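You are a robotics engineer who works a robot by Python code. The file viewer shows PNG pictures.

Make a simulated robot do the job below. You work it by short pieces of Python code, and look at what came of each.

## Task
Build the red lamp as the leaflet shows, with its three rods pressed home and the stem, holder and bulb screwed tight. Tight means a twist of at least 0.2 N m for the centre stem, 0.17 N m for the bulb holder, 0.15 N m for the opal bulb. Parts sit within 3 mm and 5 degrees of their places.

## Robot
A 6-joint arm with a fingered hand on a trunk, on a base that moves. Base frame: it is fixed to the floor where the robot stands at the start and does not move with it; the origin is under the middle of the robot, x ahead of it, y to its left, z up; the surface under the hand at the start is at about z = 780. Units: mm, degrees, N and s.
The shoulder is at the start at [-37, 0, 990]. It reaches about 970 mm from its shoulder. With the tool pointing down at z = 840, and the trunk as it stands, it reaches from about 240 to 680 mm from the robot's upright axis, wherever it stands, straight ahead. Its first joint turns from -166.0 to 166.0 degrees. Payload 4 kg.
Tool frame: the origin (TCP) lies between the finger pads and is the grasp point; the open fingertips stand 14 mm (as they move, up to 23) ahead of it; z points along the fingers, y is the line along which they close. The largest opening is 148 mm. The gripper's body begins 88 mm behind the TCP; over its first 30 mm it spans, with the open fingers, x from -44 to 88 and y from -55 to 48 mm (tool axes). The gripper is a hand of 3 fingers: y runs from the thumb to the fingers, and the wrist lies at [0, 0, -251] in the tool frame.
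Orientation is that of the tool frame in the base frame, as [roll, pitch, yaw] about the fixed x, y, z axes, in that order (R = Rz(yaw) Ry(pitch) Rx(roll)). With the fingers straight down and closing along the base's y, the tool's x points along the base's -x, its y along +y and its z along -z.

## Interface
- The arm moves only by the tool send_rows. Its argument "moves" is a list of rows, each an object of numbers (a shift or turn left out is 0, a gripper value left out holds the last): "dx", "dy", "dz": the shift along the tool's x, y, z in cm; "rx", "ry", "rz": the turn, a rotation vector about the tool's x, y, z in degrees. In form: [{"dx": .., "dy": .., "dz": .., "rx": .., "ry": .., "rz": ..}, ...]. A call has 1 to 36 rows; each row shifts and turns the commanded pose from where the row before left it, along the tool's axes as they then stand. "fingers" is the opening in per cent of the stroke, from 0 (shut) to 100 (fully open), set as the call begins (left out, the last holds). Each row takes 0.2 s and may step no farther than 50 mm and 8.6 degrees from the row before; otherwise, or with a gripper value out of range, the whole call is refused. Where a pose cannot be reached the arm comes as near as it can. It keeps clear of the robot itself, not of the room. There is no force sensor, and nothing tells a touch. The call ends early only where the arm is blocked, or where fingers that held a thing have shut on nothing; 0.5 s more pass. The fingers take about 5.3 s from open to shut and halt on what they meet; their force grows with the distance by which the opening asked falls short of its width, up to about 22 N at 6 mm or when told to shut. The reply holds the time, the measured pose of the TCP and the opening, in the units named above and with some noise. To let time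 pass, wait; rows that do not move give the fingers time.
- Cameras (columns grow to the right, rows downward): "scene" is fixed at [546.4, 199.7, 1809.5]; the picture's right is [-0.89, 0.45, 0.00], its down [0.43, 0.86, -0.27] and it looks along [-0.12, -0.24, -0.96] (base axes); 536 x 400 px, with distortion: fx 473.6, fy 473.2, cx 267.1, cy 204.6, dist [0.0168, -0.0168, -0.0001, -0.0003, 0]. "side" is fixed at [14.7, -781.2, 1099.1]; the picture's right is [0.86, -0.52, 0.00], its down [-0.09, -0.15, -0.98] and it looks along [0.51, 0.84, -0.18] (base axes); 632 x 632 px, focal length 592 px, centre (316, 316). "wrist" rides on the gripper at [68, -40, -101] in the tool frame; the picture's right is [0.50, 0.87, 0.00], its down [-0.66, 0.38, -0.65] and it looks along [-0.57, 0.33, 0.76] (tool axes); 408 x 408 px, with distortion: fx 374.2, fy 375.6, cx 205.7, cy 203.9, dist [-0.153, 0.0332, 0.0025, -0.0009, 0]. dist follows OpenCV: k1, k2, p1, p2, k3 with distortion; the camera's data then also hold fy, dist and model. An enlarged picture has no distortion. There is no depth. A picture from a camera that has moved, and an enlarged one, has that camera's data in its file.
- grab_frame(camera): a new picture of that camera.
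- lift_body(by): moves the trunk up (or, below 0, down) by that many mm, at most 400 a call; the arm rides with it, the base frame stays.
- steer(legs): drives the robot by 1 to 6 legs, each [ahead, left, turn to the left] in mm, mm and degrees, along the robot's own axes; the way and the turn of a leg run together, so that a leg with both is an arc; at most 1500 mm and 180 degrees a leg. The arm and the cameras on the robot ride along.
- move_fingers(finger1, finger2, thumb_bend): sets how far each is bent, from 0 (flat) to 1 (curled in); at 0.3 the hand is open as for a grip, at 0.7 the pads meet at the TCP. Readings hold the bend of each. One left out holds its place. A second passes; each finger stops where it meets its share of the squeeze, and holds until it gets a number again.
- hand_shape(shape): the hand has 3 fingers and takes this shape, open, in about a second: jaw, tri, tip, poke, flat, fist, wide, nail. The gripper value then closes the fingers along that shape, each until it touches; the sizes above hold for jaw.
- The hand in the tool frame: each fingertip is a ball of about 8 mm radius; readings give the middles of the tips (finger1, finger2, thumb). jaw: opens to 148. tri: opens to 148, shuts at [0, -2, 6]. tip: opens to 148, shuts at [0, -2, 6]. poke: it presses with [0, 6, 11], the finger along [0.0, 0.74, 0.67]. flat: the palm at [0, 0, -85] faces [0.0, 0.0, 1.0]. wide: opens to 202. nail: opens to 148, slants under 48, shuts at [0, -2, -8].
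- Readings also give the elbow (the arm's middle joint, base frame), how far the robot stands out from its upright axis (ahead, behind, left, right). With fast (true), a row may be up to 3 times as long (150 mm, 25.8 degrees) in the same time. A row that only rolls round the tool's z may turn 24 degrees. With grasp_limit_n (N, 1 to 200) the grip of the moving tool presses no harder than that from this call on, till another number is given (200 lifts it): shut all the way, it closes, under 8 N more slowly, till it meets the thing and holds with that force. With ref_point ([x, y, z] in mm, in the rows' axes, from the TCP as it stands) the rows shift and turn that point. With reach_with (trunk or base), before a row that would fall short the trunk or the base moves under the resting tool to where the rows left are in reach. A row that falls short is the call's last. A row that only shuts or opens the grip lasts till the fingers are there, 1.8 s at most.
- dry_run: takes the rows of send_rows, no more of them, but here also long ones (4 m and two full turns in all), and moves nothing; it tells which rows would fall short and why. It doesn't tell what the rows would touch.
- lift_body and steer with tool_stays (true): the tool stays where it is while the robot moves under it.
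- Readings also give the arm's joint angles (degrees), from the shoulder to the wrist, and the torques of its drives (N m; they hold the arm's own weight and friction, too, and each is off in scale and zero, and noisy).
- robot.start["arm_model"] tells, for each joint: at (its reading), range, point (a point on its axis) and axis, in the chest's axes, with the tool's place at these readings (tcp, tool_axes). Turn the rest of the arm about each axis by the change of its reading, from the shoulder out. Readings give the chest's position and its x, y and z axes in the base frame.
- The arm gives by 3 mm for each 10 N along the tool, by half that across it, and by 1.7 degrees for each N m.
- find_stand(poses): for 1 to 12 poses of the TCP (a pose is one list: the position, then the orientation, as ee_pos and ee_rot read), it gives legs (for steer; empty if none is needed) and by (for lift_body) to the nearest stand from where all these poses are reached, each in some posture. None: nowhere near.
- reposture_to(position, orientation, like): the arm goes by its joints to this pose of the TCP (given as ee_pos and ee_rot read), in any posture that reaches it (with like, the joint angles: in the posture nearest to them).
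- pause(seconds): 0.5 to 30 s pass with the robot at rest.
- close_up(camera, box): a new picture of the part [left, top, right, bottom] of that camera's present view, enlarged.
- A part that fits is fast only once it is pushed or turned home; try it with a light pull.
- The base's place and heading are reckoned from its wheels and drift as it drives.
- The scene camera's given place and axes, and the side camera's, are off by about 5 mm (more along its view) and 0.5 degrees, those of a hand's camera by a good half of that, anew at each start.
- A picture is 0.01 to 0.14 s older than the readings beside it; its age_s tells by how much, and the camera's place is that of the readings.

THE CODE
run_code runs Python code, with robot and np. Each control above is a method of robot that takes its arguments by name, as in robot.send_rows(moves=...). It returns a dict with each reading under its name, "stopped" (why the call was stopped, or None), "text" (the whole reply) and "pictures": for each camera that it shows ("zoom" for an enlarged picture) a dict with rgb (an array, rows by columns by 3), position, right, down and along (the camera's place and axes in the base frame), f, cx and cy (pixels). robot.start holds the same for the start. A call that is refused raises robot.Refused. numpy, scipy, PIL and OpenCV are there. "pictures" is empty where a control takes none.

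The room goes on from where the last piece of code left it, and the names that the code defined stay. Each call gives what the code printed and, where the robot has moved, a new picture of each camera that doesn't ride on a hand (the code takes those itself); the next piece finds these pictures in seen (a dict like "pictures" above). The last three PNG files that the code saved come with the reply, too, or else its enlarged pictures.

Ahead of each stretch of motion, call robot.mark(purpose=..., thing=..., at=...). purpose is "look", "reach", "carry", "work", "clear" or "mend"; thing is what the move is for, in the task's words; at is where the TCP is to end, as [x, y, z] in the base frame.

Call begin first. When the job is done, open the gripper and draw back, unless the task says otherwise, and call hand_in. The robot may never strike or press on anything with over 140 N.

Request:
begin()

```text
The code runs in /workdir/runs/start0.
time: 0.0
ee_pos: [431.4, -172.5, 1087.9]
ee_rot: [180.0, 0.0, 180.0]
opening: 147.9
shape: jaw
bend: [0.3, 0.3, 0.3]
fingertips: [[70.7, 42.1, 6.3], [-70.7, 41.6, 6.4], [0.4, -81.7, 5.4]]
joint angles: [24.0, 7.4, 0.0, 77.4, 4.7, 84.6, -114.0]
joint torques: [0.96, -16.25, -0.34, -8.01, 0.03, -0.04, -0.02]
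elbow: [111.8, -37.0, 1333.6]
trunk travel left (down, up): [-139.0, 178.0]
robot x, y, heading: [-0.9, -0.7, -0.1]
stands out: [515.0, 316.0, 356.0, 264.0]
chest position: [-66.4, -0.1, 995.5]
chest axes: [[0.9798, 0.0, -0.2001], [0.0, 1.0, 0.0], [0.2001, 0.0, 0.9798]]
at 0 s; pictures: scene, side
```

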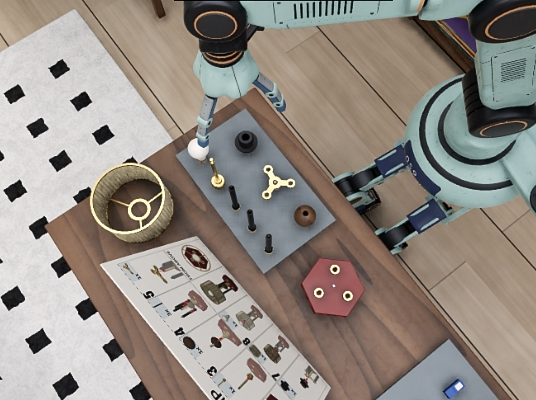

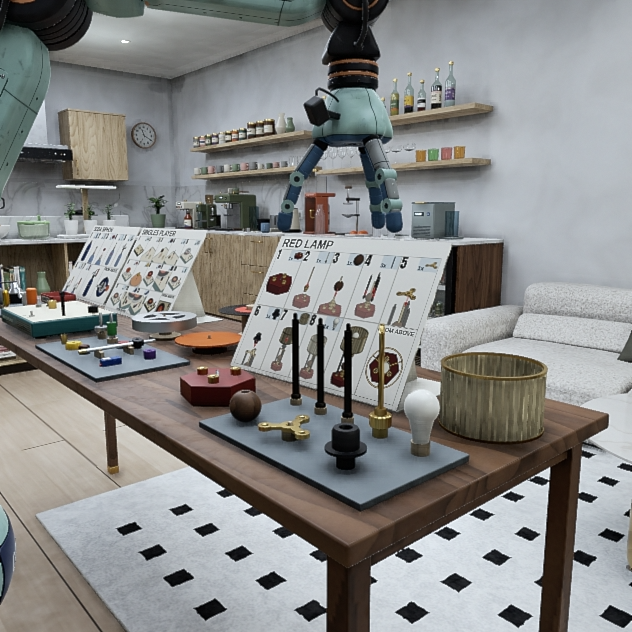

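```python
from PIL import Image
import json
def save(p, name, scale=1):
    im = Image.fromarray(np.asarray(p['rgb']).astype(np.uint8))
    if scale!=1: im = im.resize((int(im.width*scale), int(im.height*scale)), Image.LANCZOS)
    im.save(name)
print(robot.start.keys())
print(robot.start['arm_model'])
r = robot.close_up(camera='side', box=[230,225,450,425])
print(r['text'])
z = r['pictures']['zoom']; print({k:(v if k!='rgb' else v.shape) for k,v in z.items()})
save(z,'a.png')
r = robot.close_up(camera='side', box=[255,240,355,340]); save(r['pictures']['zoom'],'b.png')
r = robot.close_up(camera='side', box=[345,240,445,340]); save(r['pictures']['zoom'],'c.png')
```

```text
dict_keys(['stopped', 'text', 'time', 'ee_pos', 'ee_rot', 'opening', 'shape', 'bend', 'fingertips', 'joint angles', 'joint torques', 'elbow', 'trunk travel left (down, up)', 'robot x, y, heading', 'stands out', 'chest position', 'chest axes', 'pictures', 'arm_model'])
{'at': [23.99, 7.4, 0.0, 77.41, 4.7, 84.62, -114.0], 'range': [[-164.0, 164.0], [-84.0, 118.0], [0.0, 0.0], [2.0, 147.0], [-164.0, 164.0], [-115.0, 115.0], [-172.0, 172.0]], 'point': [[30.0, 0.0, -167.5], [30.0, 0.0, 0.0], [43.2, -5.9, 111.4], [108.5, -34.9, 366.4], [206.0, -78.3, 414.3], [419.8, -173.5, 435.5], [433.8, -173.5, 367.0]], 'axis': [[0.0, 0.0, -1.0], [0.4066, 0.9136, 0.0], [0.0, 0.0, 0.0], [0.4066, 0.9136, 0.0], [0.9099, -0.4049, 0.0905], [0.3984, 0.9136, 0.0815], [0.2004, 0.0, -0.9797]], 'slides': [False, False, False, False, False, False, False], 'tcp': [470.0, -173.5, 189.9], 'tool_axes': [[-0.9797, -0.0001, -0.2004], [-0.0001, 1.0, 0.0], [0.2004, 0.0, -0.9797]]}
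2.87 times; it has an f, cx and cy of its own
{'position': array([  14.7, -781.2, 1099.1]), 'right': array([ 0.8561, -0.5169,  0.    ]), 'down': array([-0.0912, -0.151 , -0.9843]), 'along': array([ 0.5088,  0.8426, -0.1764]), 'f': 1701.6, 'cx': 247.1, 'cy': 290.1, 'age_s': 0.025, 'rgb': (632, 632, 3)}
at 0 s; pictures: a.png, b.png, c.png
```

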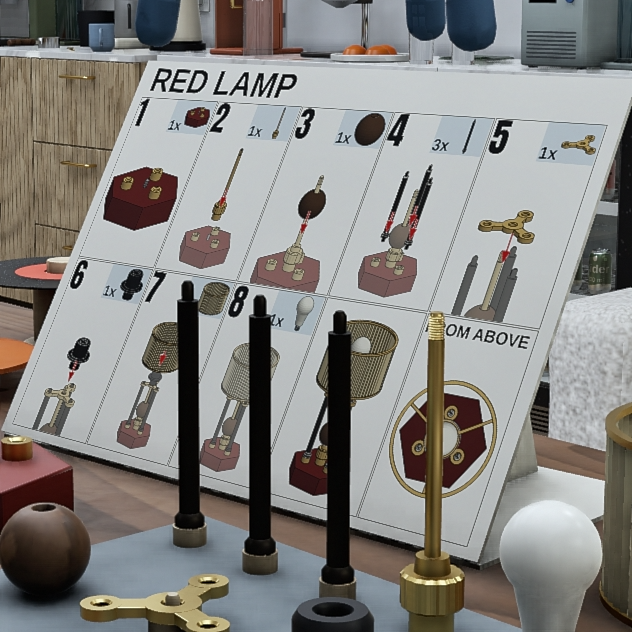

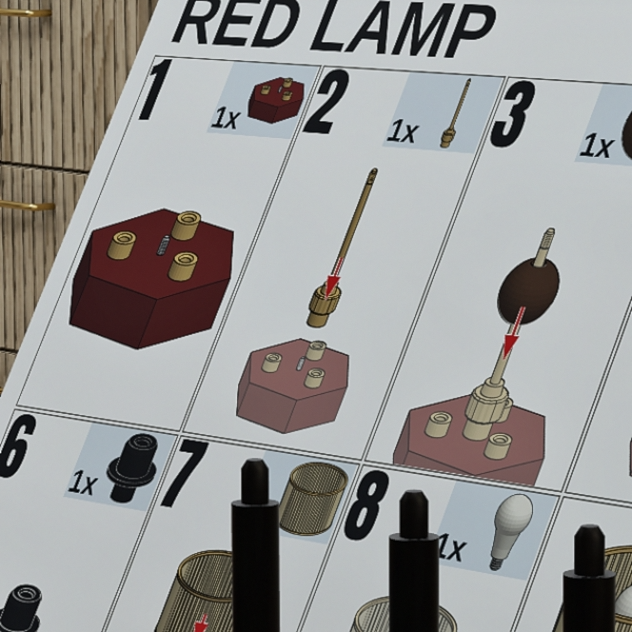

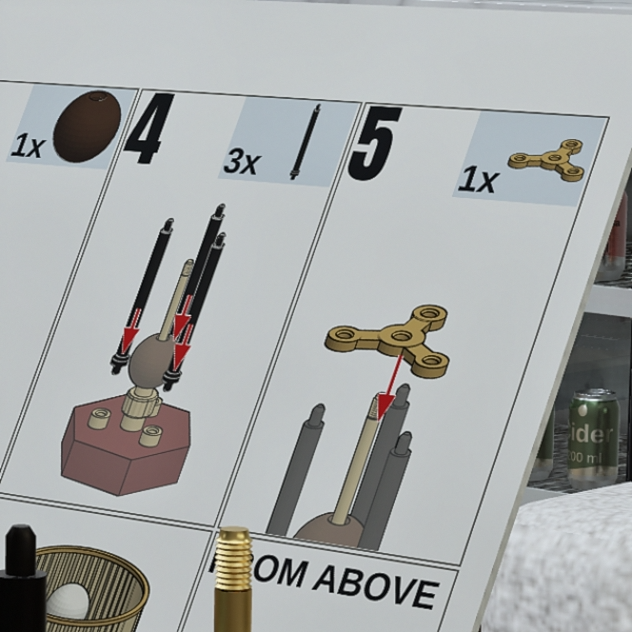

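```python
r = robot.close_up(camera='side', box=[232,305,332,405]); save(r['pictures']['zoom'],'a.png',1.5)
r = robot.close_up(camera='side', box=[320,310,420,410]); save(r['pictures']['zoom'],'b.png',1.5)
r = robot.close_up(camera='scene', box=[100,225,335,400]); save(r['pictures']['zoom'],'c.png',2)
```

```text
at 0 s; pictures: a.png, b.png, c.png
```

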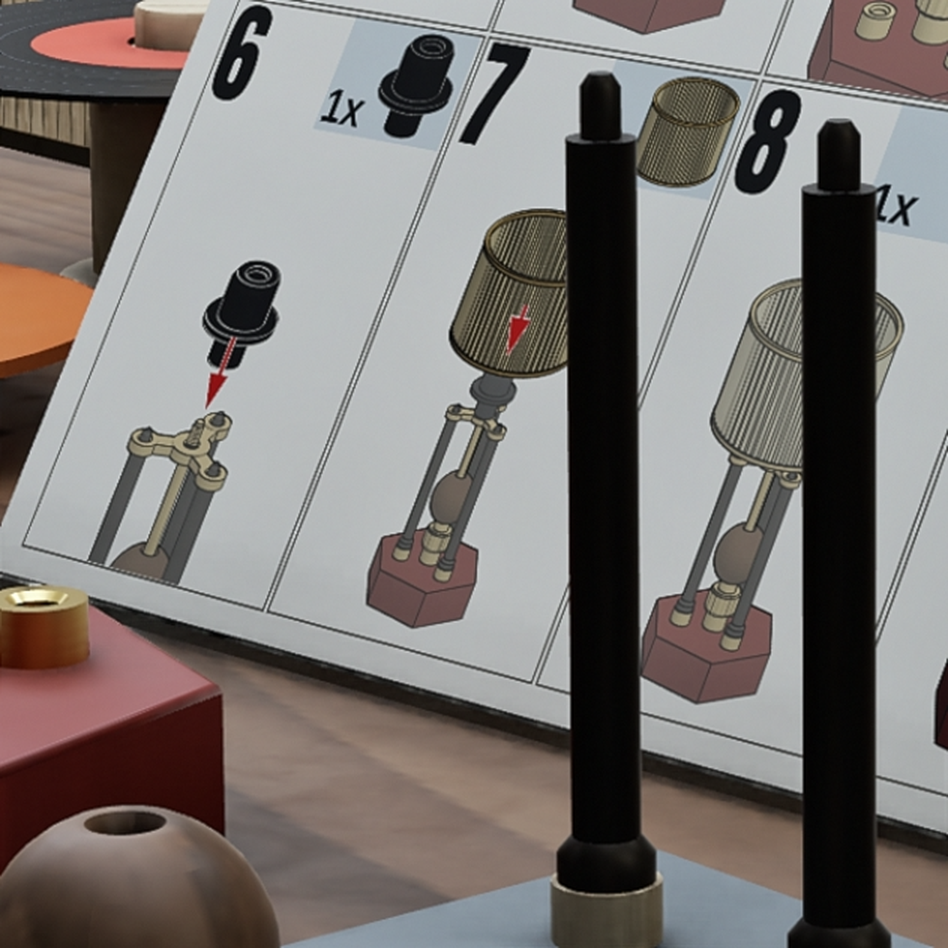

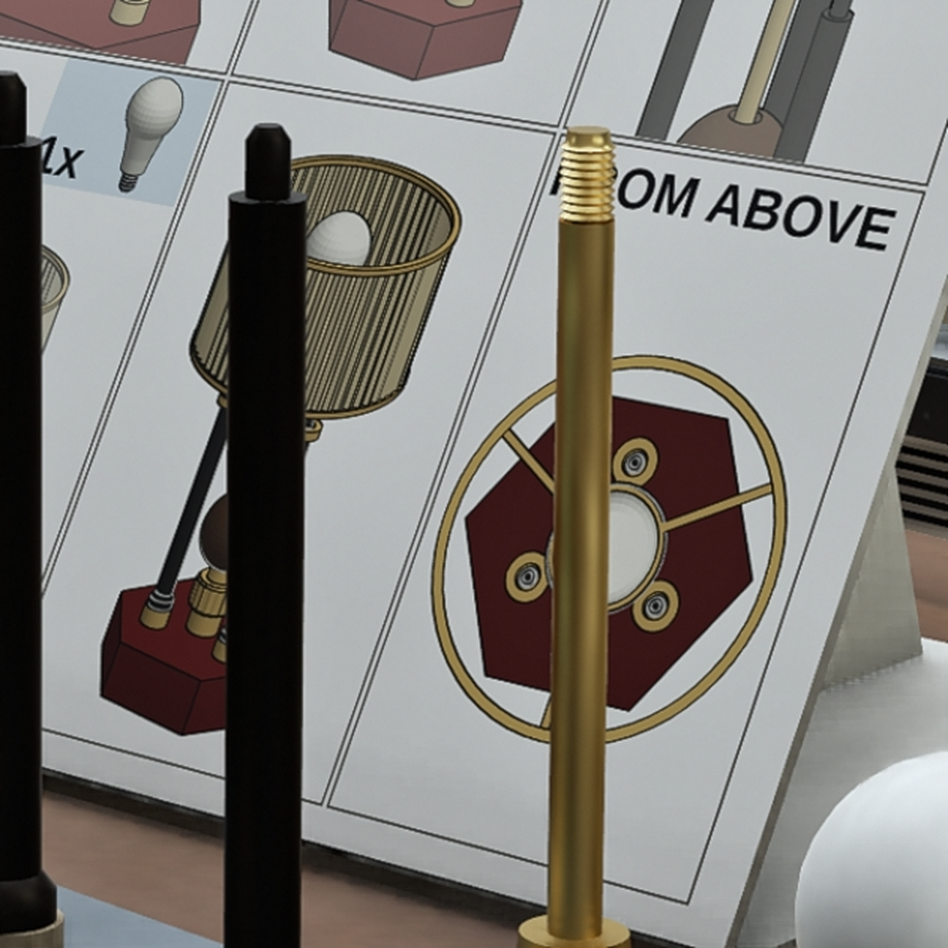

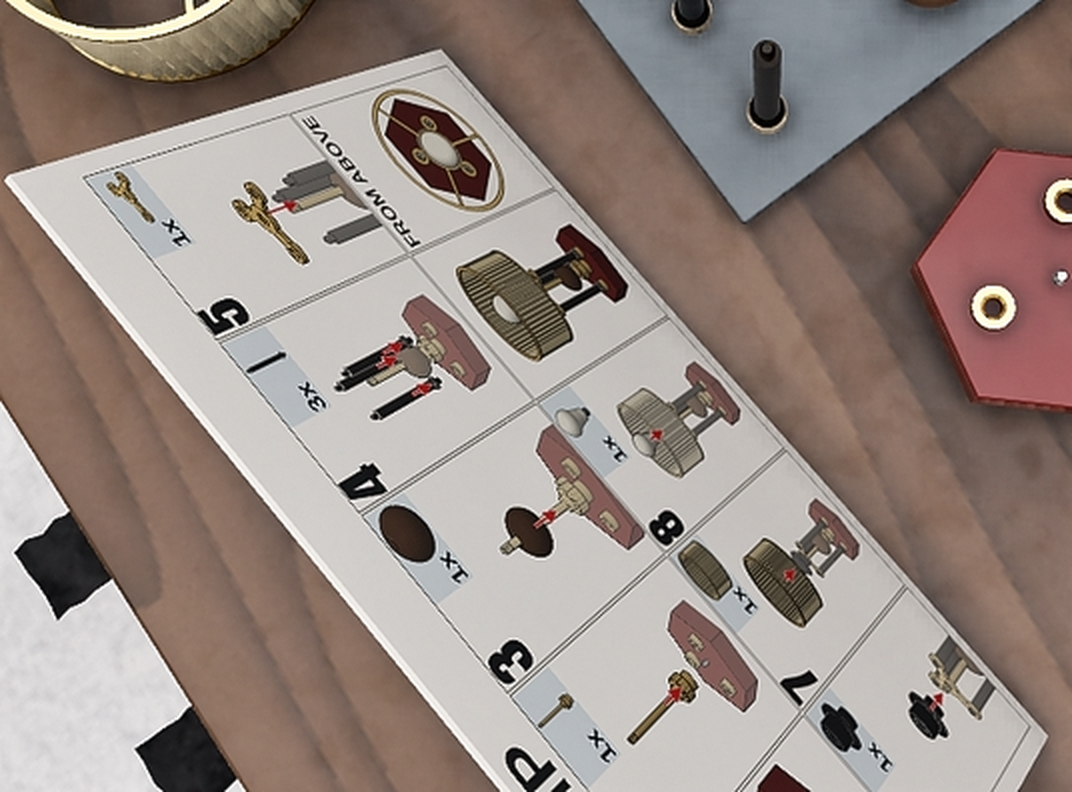

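```python
Z={}
def zoom(cam, box, name=None, scale=1):
    r = robot.close_up(camera=cam, box=[int(round(b)) for b in box]); p=r['pictures']['zoom']
    if name: save(p,name,scale)
    return p
Z['s_base']=zoom('side',[170,335,275,440],'a.png',1.5)
Z['s_mid']=zoom('side',[250,380,355,485],'b.png',1.5)
Z['s_right']=zoom('side',[340,370,445,475],'c.png',1.5)
```

```text
at 0 s; pictures: a.png, b.png, c.png
```

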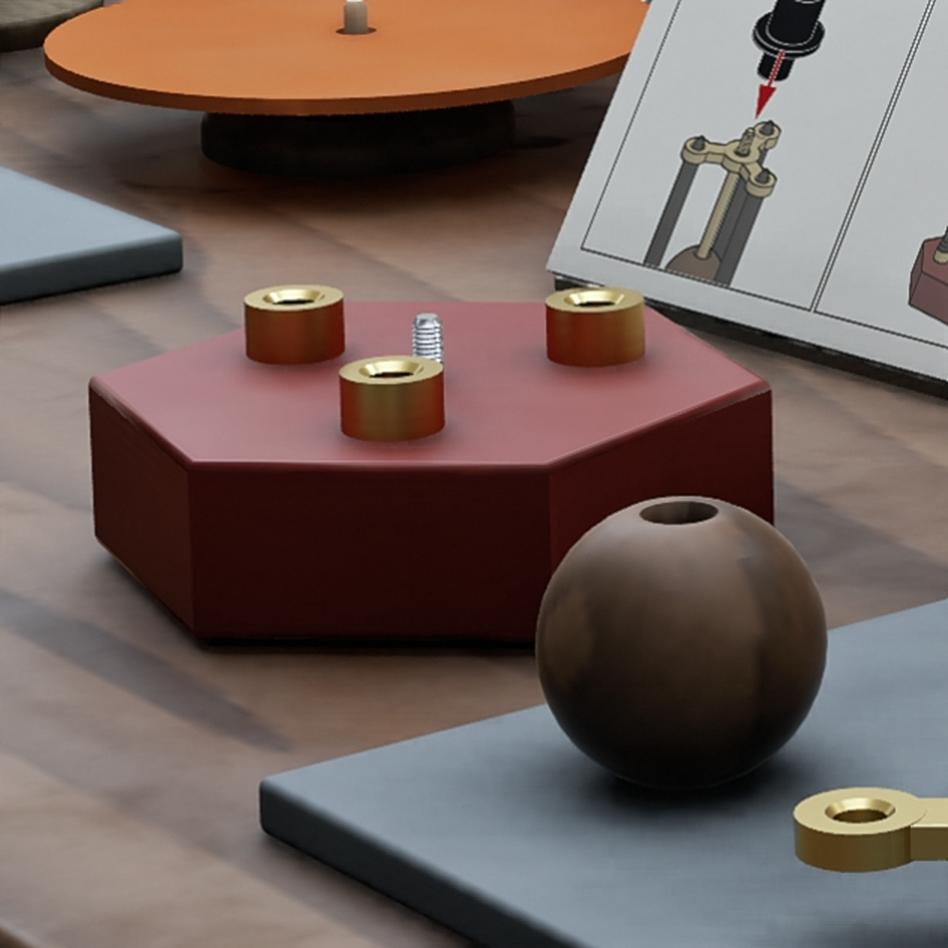

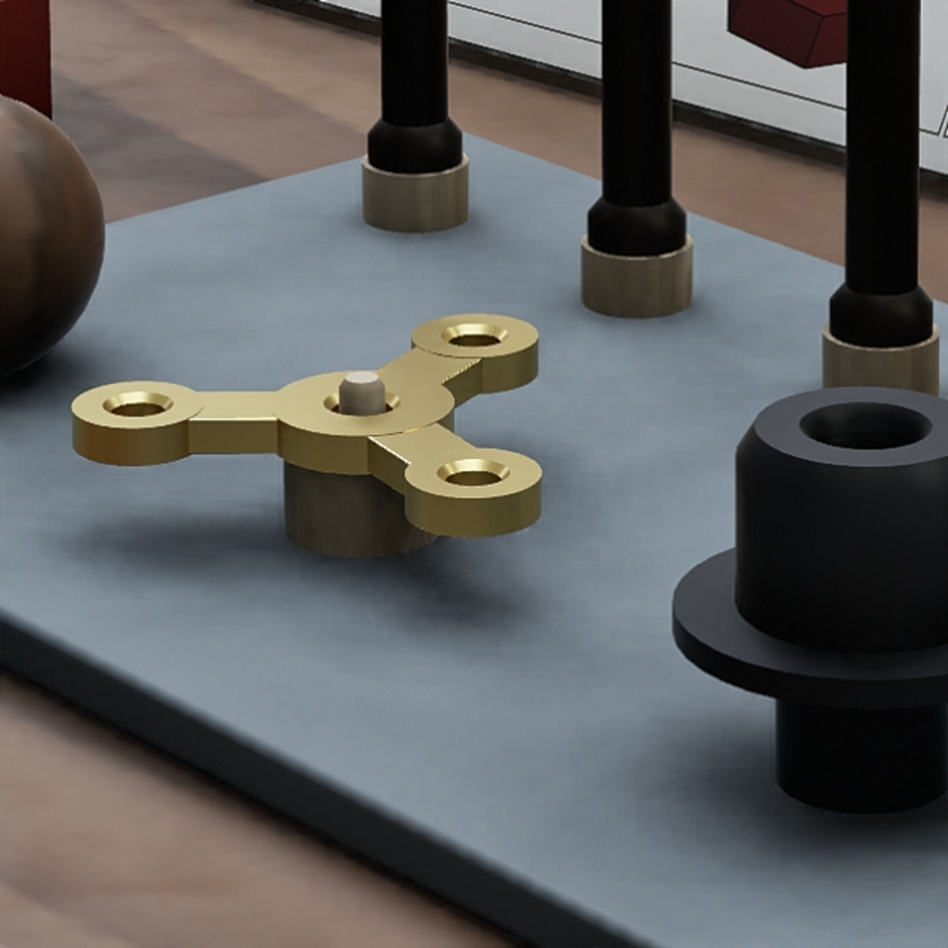

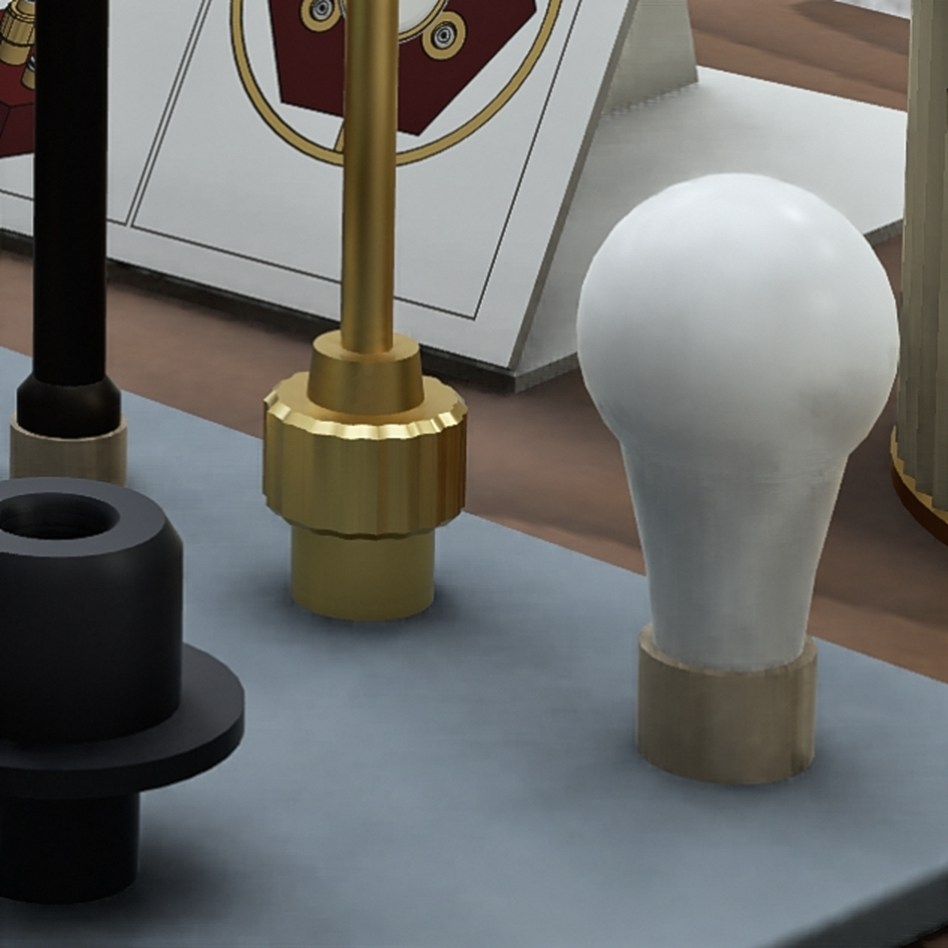

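```python
Z['t_base']=zoom('scene',[288,252,378,320],'a.png',2)
Z['t_mid']=zoom('scene',[220,140,340,230],'b.png',2)
Z['t_shade']=zoom('scene',[72,158,192,248],'c.png',2)
for k in Z: print(k, Z[k]['rgb'].shape, Z[k]['f'], Z[k]['cx'], Z[k]['cy'])
print({k:v for k,v in Z['t_base'].items() if k!='rgb'})
```

```text
s_base (632, 632, 3) 3565.3 878.8 -114.4
s_mid (632, 632, 3) 3565.3 397.3 -385.2
s_right (632, 632, 3) 3565.3 -144.5 -325.0
t_base (396, 536, 3) 2755.8 -115.3 -276.0
t_mid (396, 536, 3) 2080.7 211.3 283.8
t_shade (396, 536, 3) 2082.6 860.8 204.7
{'position': array([ 546.4,  199.7, 1809.5]), 'right': array([-0.893,  0.45 ,  0.   ]), 'down': array([ 0.4335,  0.8602, -0.2686]), 'along': array([-0.1209, -0.2398, -0.9633]), 'f': 2755.8, 'cx': -115.3, 'cy': -276.0, 'age_s': 0.035}
at 0 s; pictures: a.png, b.png, c.png
```

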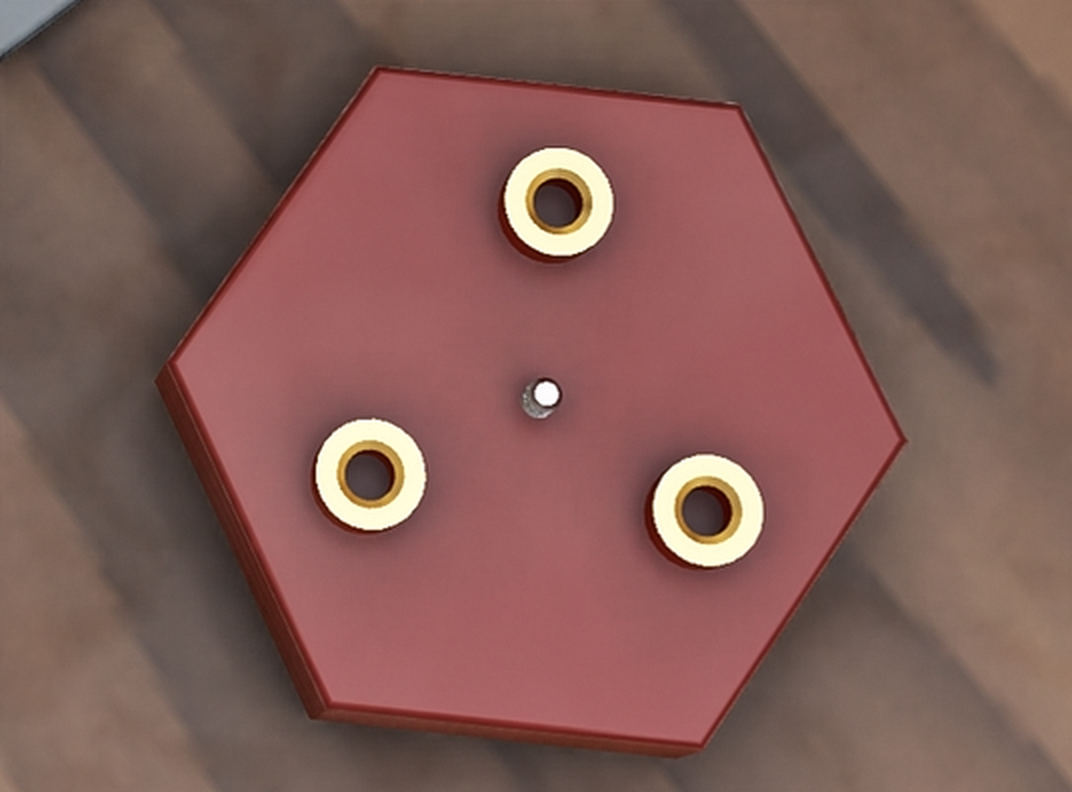

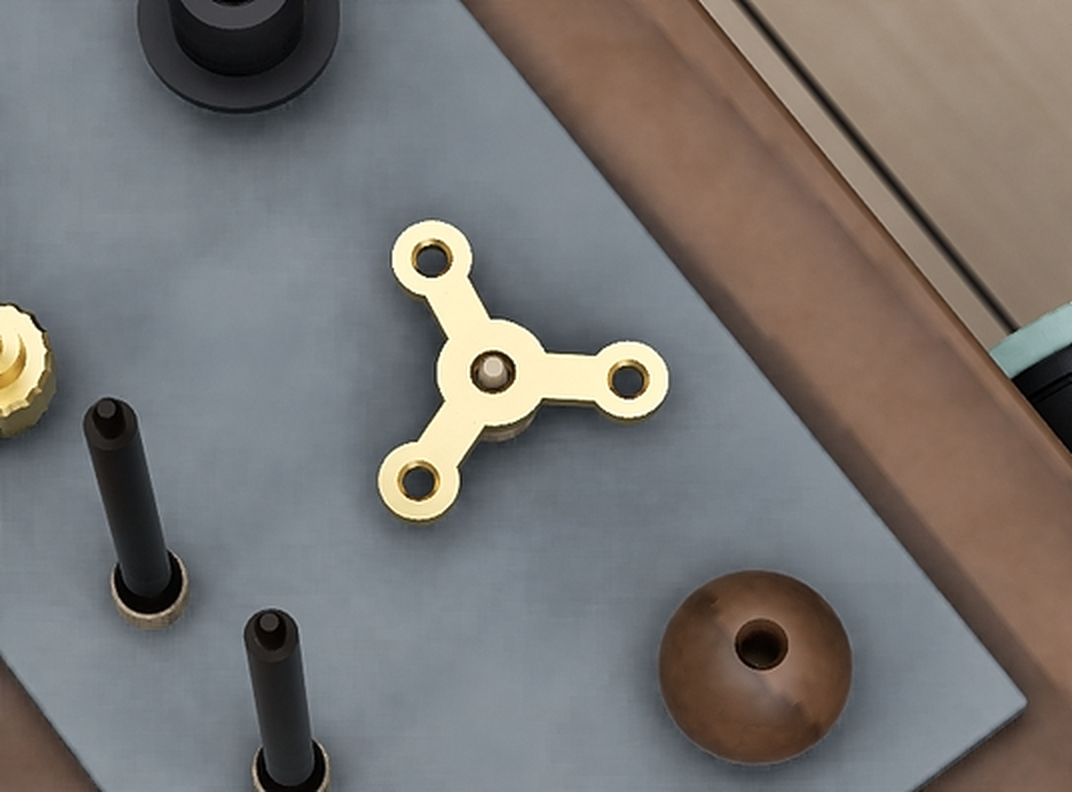

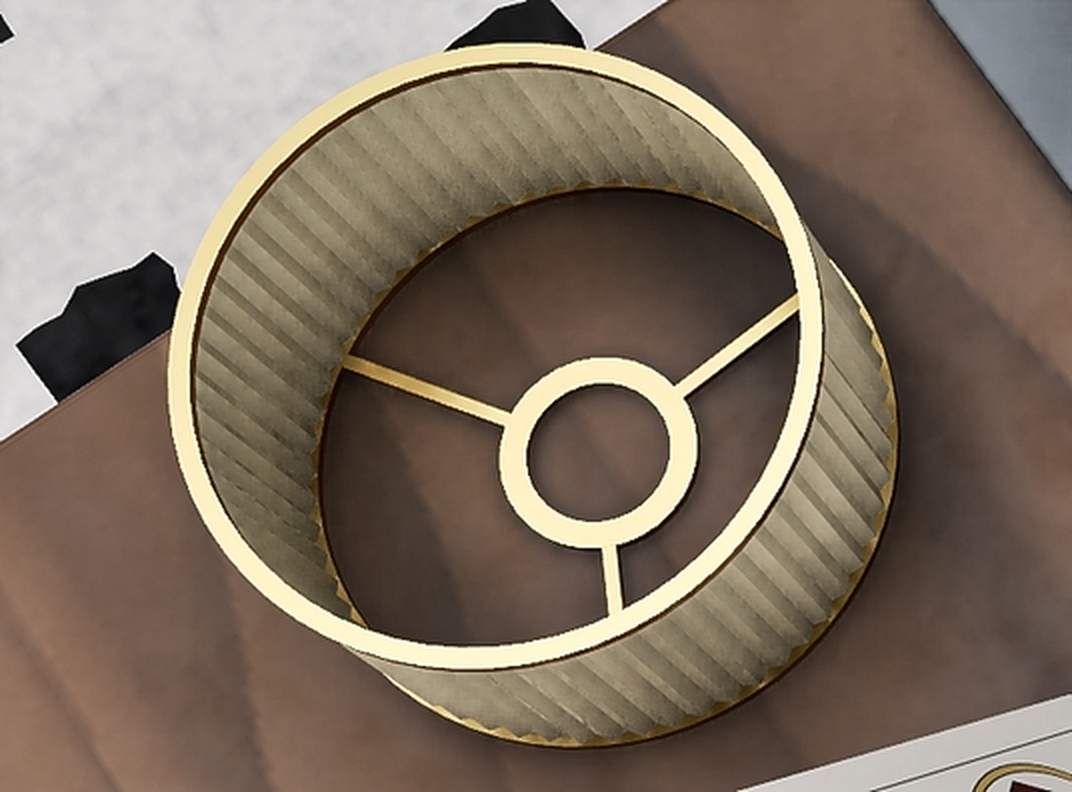

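```python
Z['t_rods']=zoom('scene',[200,178,310,260],'a.png',2)
Z['t_stem']=zoom('scene',[175,122,275,197],'b.png',2)
r=robot.grab_frame(camera='wrist'); w=r['pictures']['wrist']; save(w,'c.png',2)
print({k:v for k,v in w.items() if k!='rgb'}); print(r['text'])
```

```text
{'position': array([ 363.3, -213.2, 1190.2]), 'right': array([-5.006e-01,  8.657e-01, -5.000e-04]), 'down': array([0.6551, 0.3792, 0.6535]), 'along': array([ 0.5659,  0.3268, -0.7569]), 'f': 374.2, 'cx': 205.7, 'cy': 203.9, 'fy': 375.6, 'dist': array([-0.153 ,  0.0332,  0.0025, -0.0009,  0.    ]), 'model': 'radial', 'age_s': 0.051}
taken
at 0 s; pictures: a.png, b.png, c.png
```

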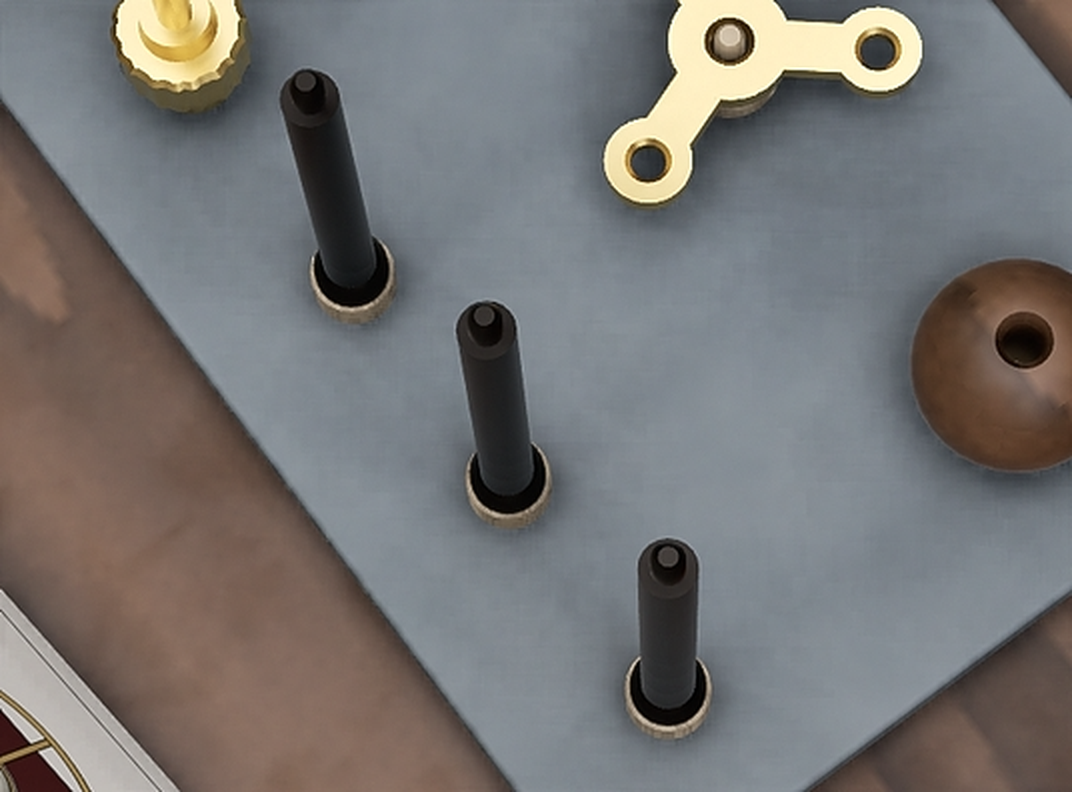

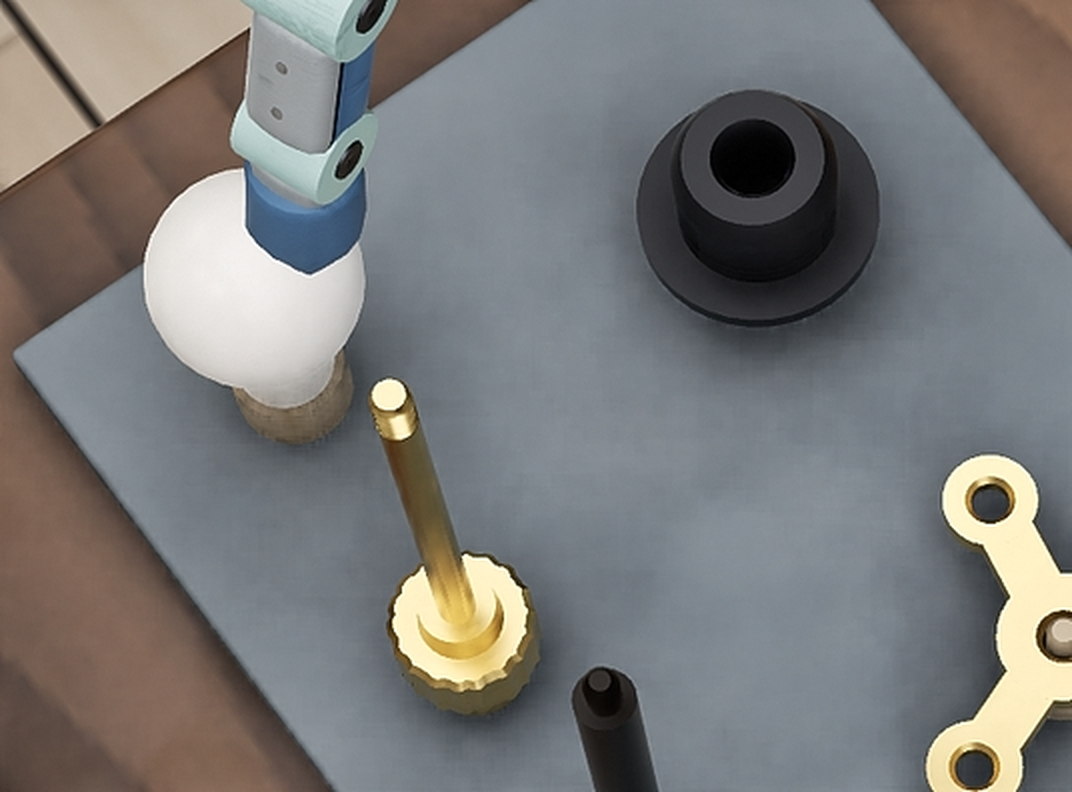

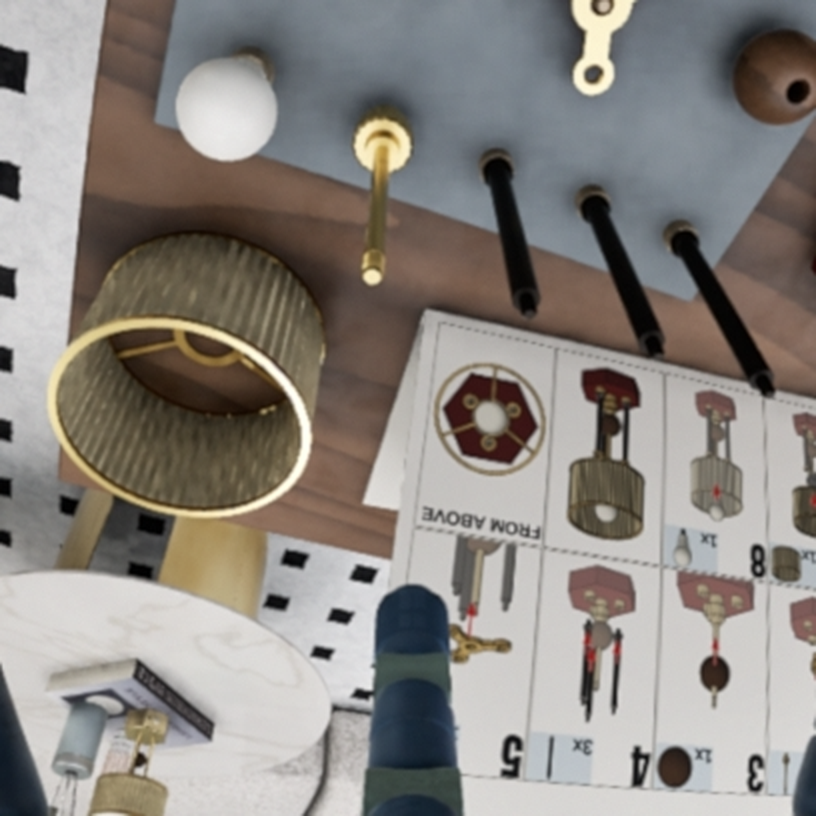

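```python
import cv2
from scipy.spatial.transform import Rotation as Rot
from scipy.optimize import least_squares
np.set_printoptions(precision=2, suppress=True, linewidth=150)
def ray(p,u,v,s=1):
    u=(u+0.5)/s-0.5; v=(v+0.5)/s-0.5
    x=(u-p['cx'])/p['f']; y=(v-p['cy'])/p.get('fy',p['f'])
    if 'dist' in p and p['dist'] is not None:
        K=np.array([[p['f'],0,p['cx']],[0,p.get('fy',p['f']),p['cy']],[0,0,1]])
        x,y=cv2.undistortPoints(np.array([[[u,v]]],float),K,np.array(p['dist']))[0,0]
    d=np.array(p['along'])+x*np.array(p['right'])+y*np.array(p['down'])
    return np.array(p['position'],float), d/np.linalg.norm(d)
def tri(*rays):
    A=np.zeros((3,3));b=np.zeros(3)
    for o,d in rays:
        M=np.eye(3)-np.outer(d,d);A+=M;b+=M@o
    X=np.linalg.solve(A,b)
    return X,[np.linalg.norm(np.cross(X-o,d)) for o,d in rays]
def atz(r,z):
    o,d=r; return o+d*(z-o[2])/d[2]
T=lambda k,u,v: ray(Z[k],u,v,2); S=lambda k,u,v: ray(Z[k],u,v,1.5)
for n,a,b in [('sockA',T('t_base',559,202),S('s_base',392,369)),('sockB',T('t_base',370,474),S('s_base',595,298)),('sockC',T('t_base',708,510),S('s_base',294,296)),('stud',T('t_base',546,393),S('s_base',427,316)),
 ('hex1',T('t_base',378,69),S('s_base',549,467)),('hex2',T('t_base',738,106),S('s_base',191,463)),('hex3',T('t_base',904,439),S('s_base',91,382)),('hex6',T('t_base',173,361),S('s_base',771,385)),
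 ('ball',T('t_mid',761,644),S('s_base',679,512)),('matc',T('t_mid',1027,703),S('s_base',261,782)),
 ('peg',T('t_mid',493,367),S('s_mid',362,377)),('sp1',T('t_mid',630,379),S('s_mid',138,403)),('sp2',T('t_mid',432,258),S('s_mid',474,471)),('sp3',T('t_mid',419,480),S('s_mid',474,334)),
 ('holder',T('t_stem',752,157),S('s_mid',866,425))]:
    print(n,*tri(a,b))
Z['s_tops']=zoom('side',[285,305,390,410],'a.png',1.5)
Z['w0a']=zoom('wrist',[160,40,280,160],'b.png',2)
Z['w0b']=zoom('wrist',[270,75,400,205],'c.png',2)
```

```text
sockA [363.47 141.04 822.79] [np.float64(4.310700048639402), np.float64(4.310700048639334)]
sockB [416.44 167.98 822.72] [np.float64(4.269828837317858), np.float64(4.269828837317898)]
sockC [366.34 200.46 822.83] [np.float64(4.305925041740202), np.float64(4.3059250417402515)]
stud [382.01 169.68 823.67] [np.float64(4.246018951320389), np.float64(4.246018951320416)]
hex1 [378.98 104.11 810.78] [np.float64(4.438556054610637), np.float64(4.438556054610663)]
hex2 [323.63 139.9  811.14] [np.float64(4.148381255199354), np.float64(4.148381255199197)]
hex3 [326.42 205.5  810.07] [np.float64(4.210569176528462), np.float64(4.21056917652841)]
hex6 [437.36 133.63 810.25] [np.float64(4.910156489661337), np.float64(4.910156489661226)]
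ball [362.5    8.37 830.49] [np.float64(4.012750901848525), np.float64(4.01275090184862)]
matc [300.89  43.58 784.2 ] [np.float64(4.102734720686412), np.float64(4.102734720686462)]
peg [385.03 -90.31 809.78] [np.float64(4.127626975587557), np.float64(4.127626975587609)]
sp1 [355.09 -72.88 805.93] [np.float64(4.3305781512490515), np.float64(4.3305781512489405)]
sp2 [ 385.03 -124.68  805.95] [np.float64(4.21190956781883), np.float64(4.211909567818786)]
sp3 [414.6  -73.24 805.85] [np.float64(4.157121494643304), np.float64(4.1571214946432455)]
holder [ 400.14 -206.04  836.35] [np.float64(4.053008056925478), np.float64(4.053008056925545)]
at 0 s; pictures: a.png, b.png, c.png
```

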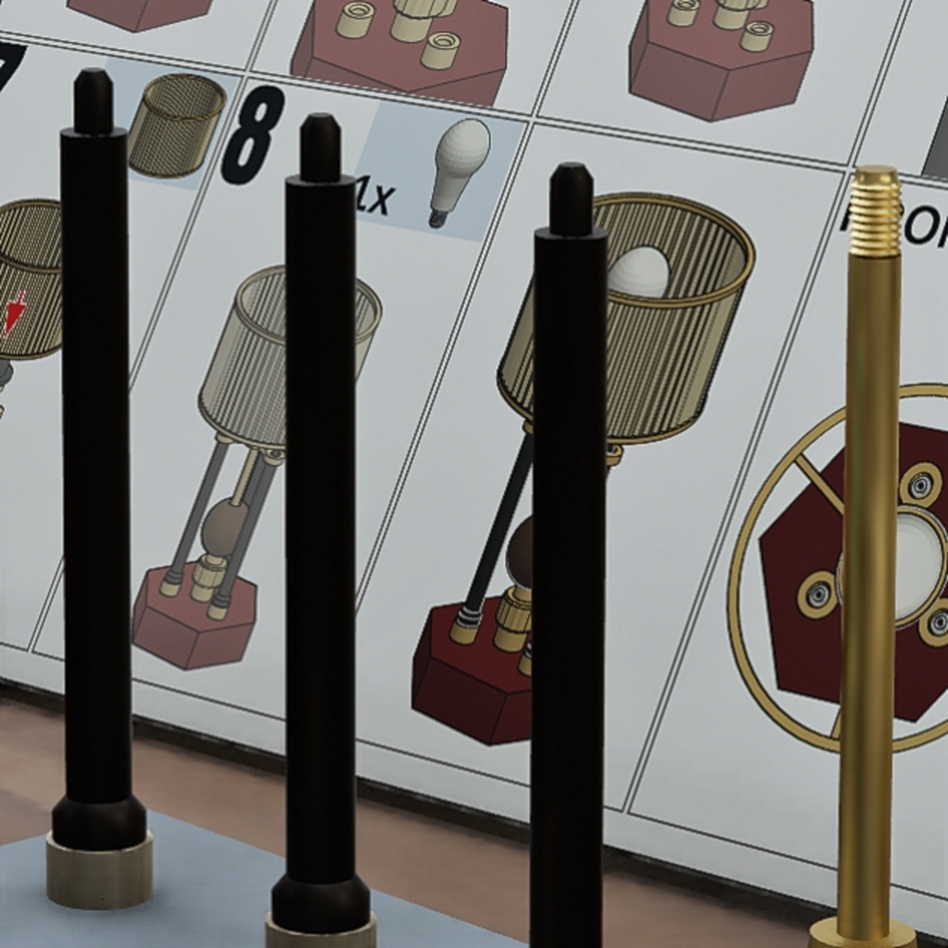

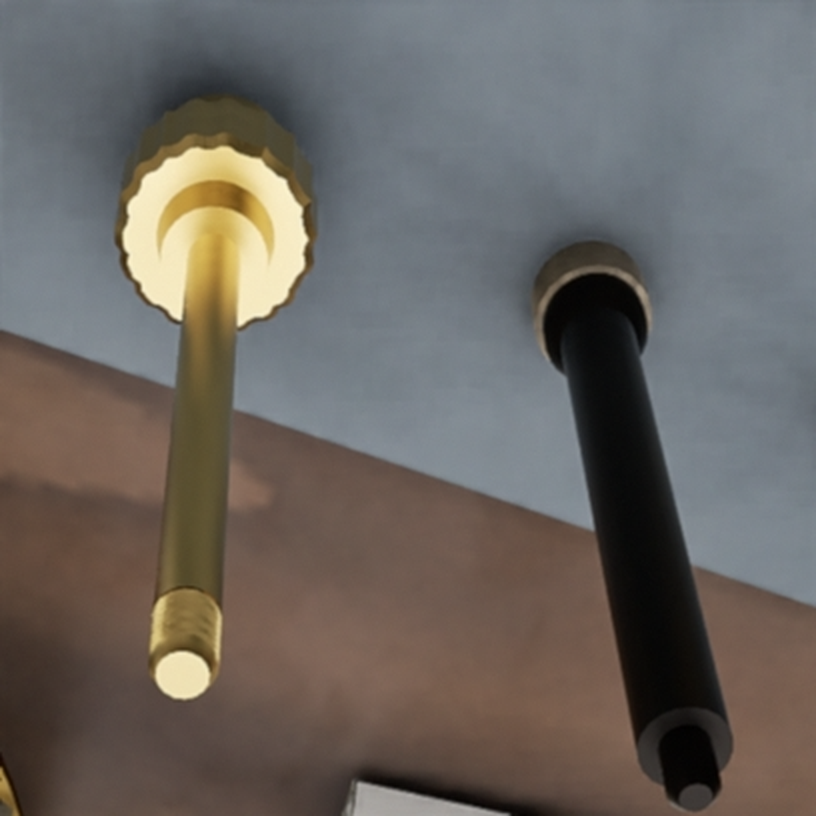

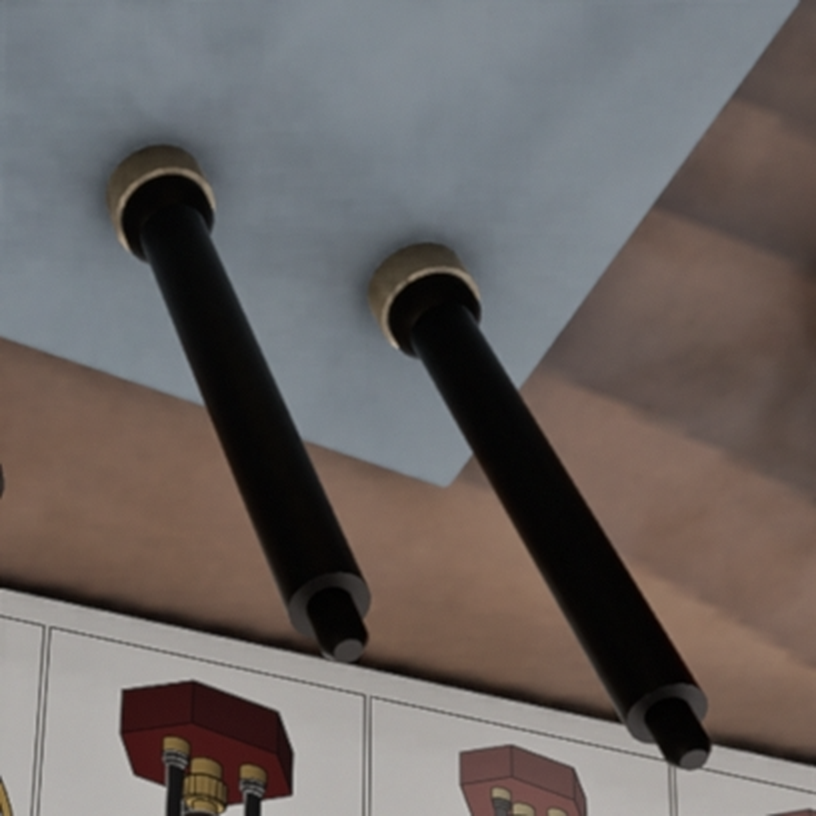

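```python
Z['w0c']=zoom('wrist',[278,0,408,130],'a.png',2)
Z['s_hand']=zoom('side',[270,105,410,245],'b.png',1.5)
Z['t_hand']=zoom('scene',[170,55,300,152],'c.png',2)
print(r.keys())
for i in range(5):
    r=robot.grab_frame(camera='wrist'); w=r['pictures']['wrist']; print(w['position'],w['along']*100, r.get('ee_pos'), r.get('ee_rot'), r.get('time'))
```

```text
dict_keys(['stopped', 'text', 'taken', 'pictures'])
[ 363.3 -213.2 1190.2] [ 56.59  32.68 -75.69] None None None
[ 363.3 -213.2 1190.2] [ 56.59  32.68 -75.69] None None None
[ 363.3 -213.2 1190.2] [ 56.59  32.68 -75.69] None None None
[ 363.3 -213.2 1190.2] [ 56.59  32.68 -75.69] None None None
[ 363.3 -213.2 1190.2] [ 56.59  32.68 -75.69] None None None
at 0 s; pictures: a.png, b.png, c.png
```

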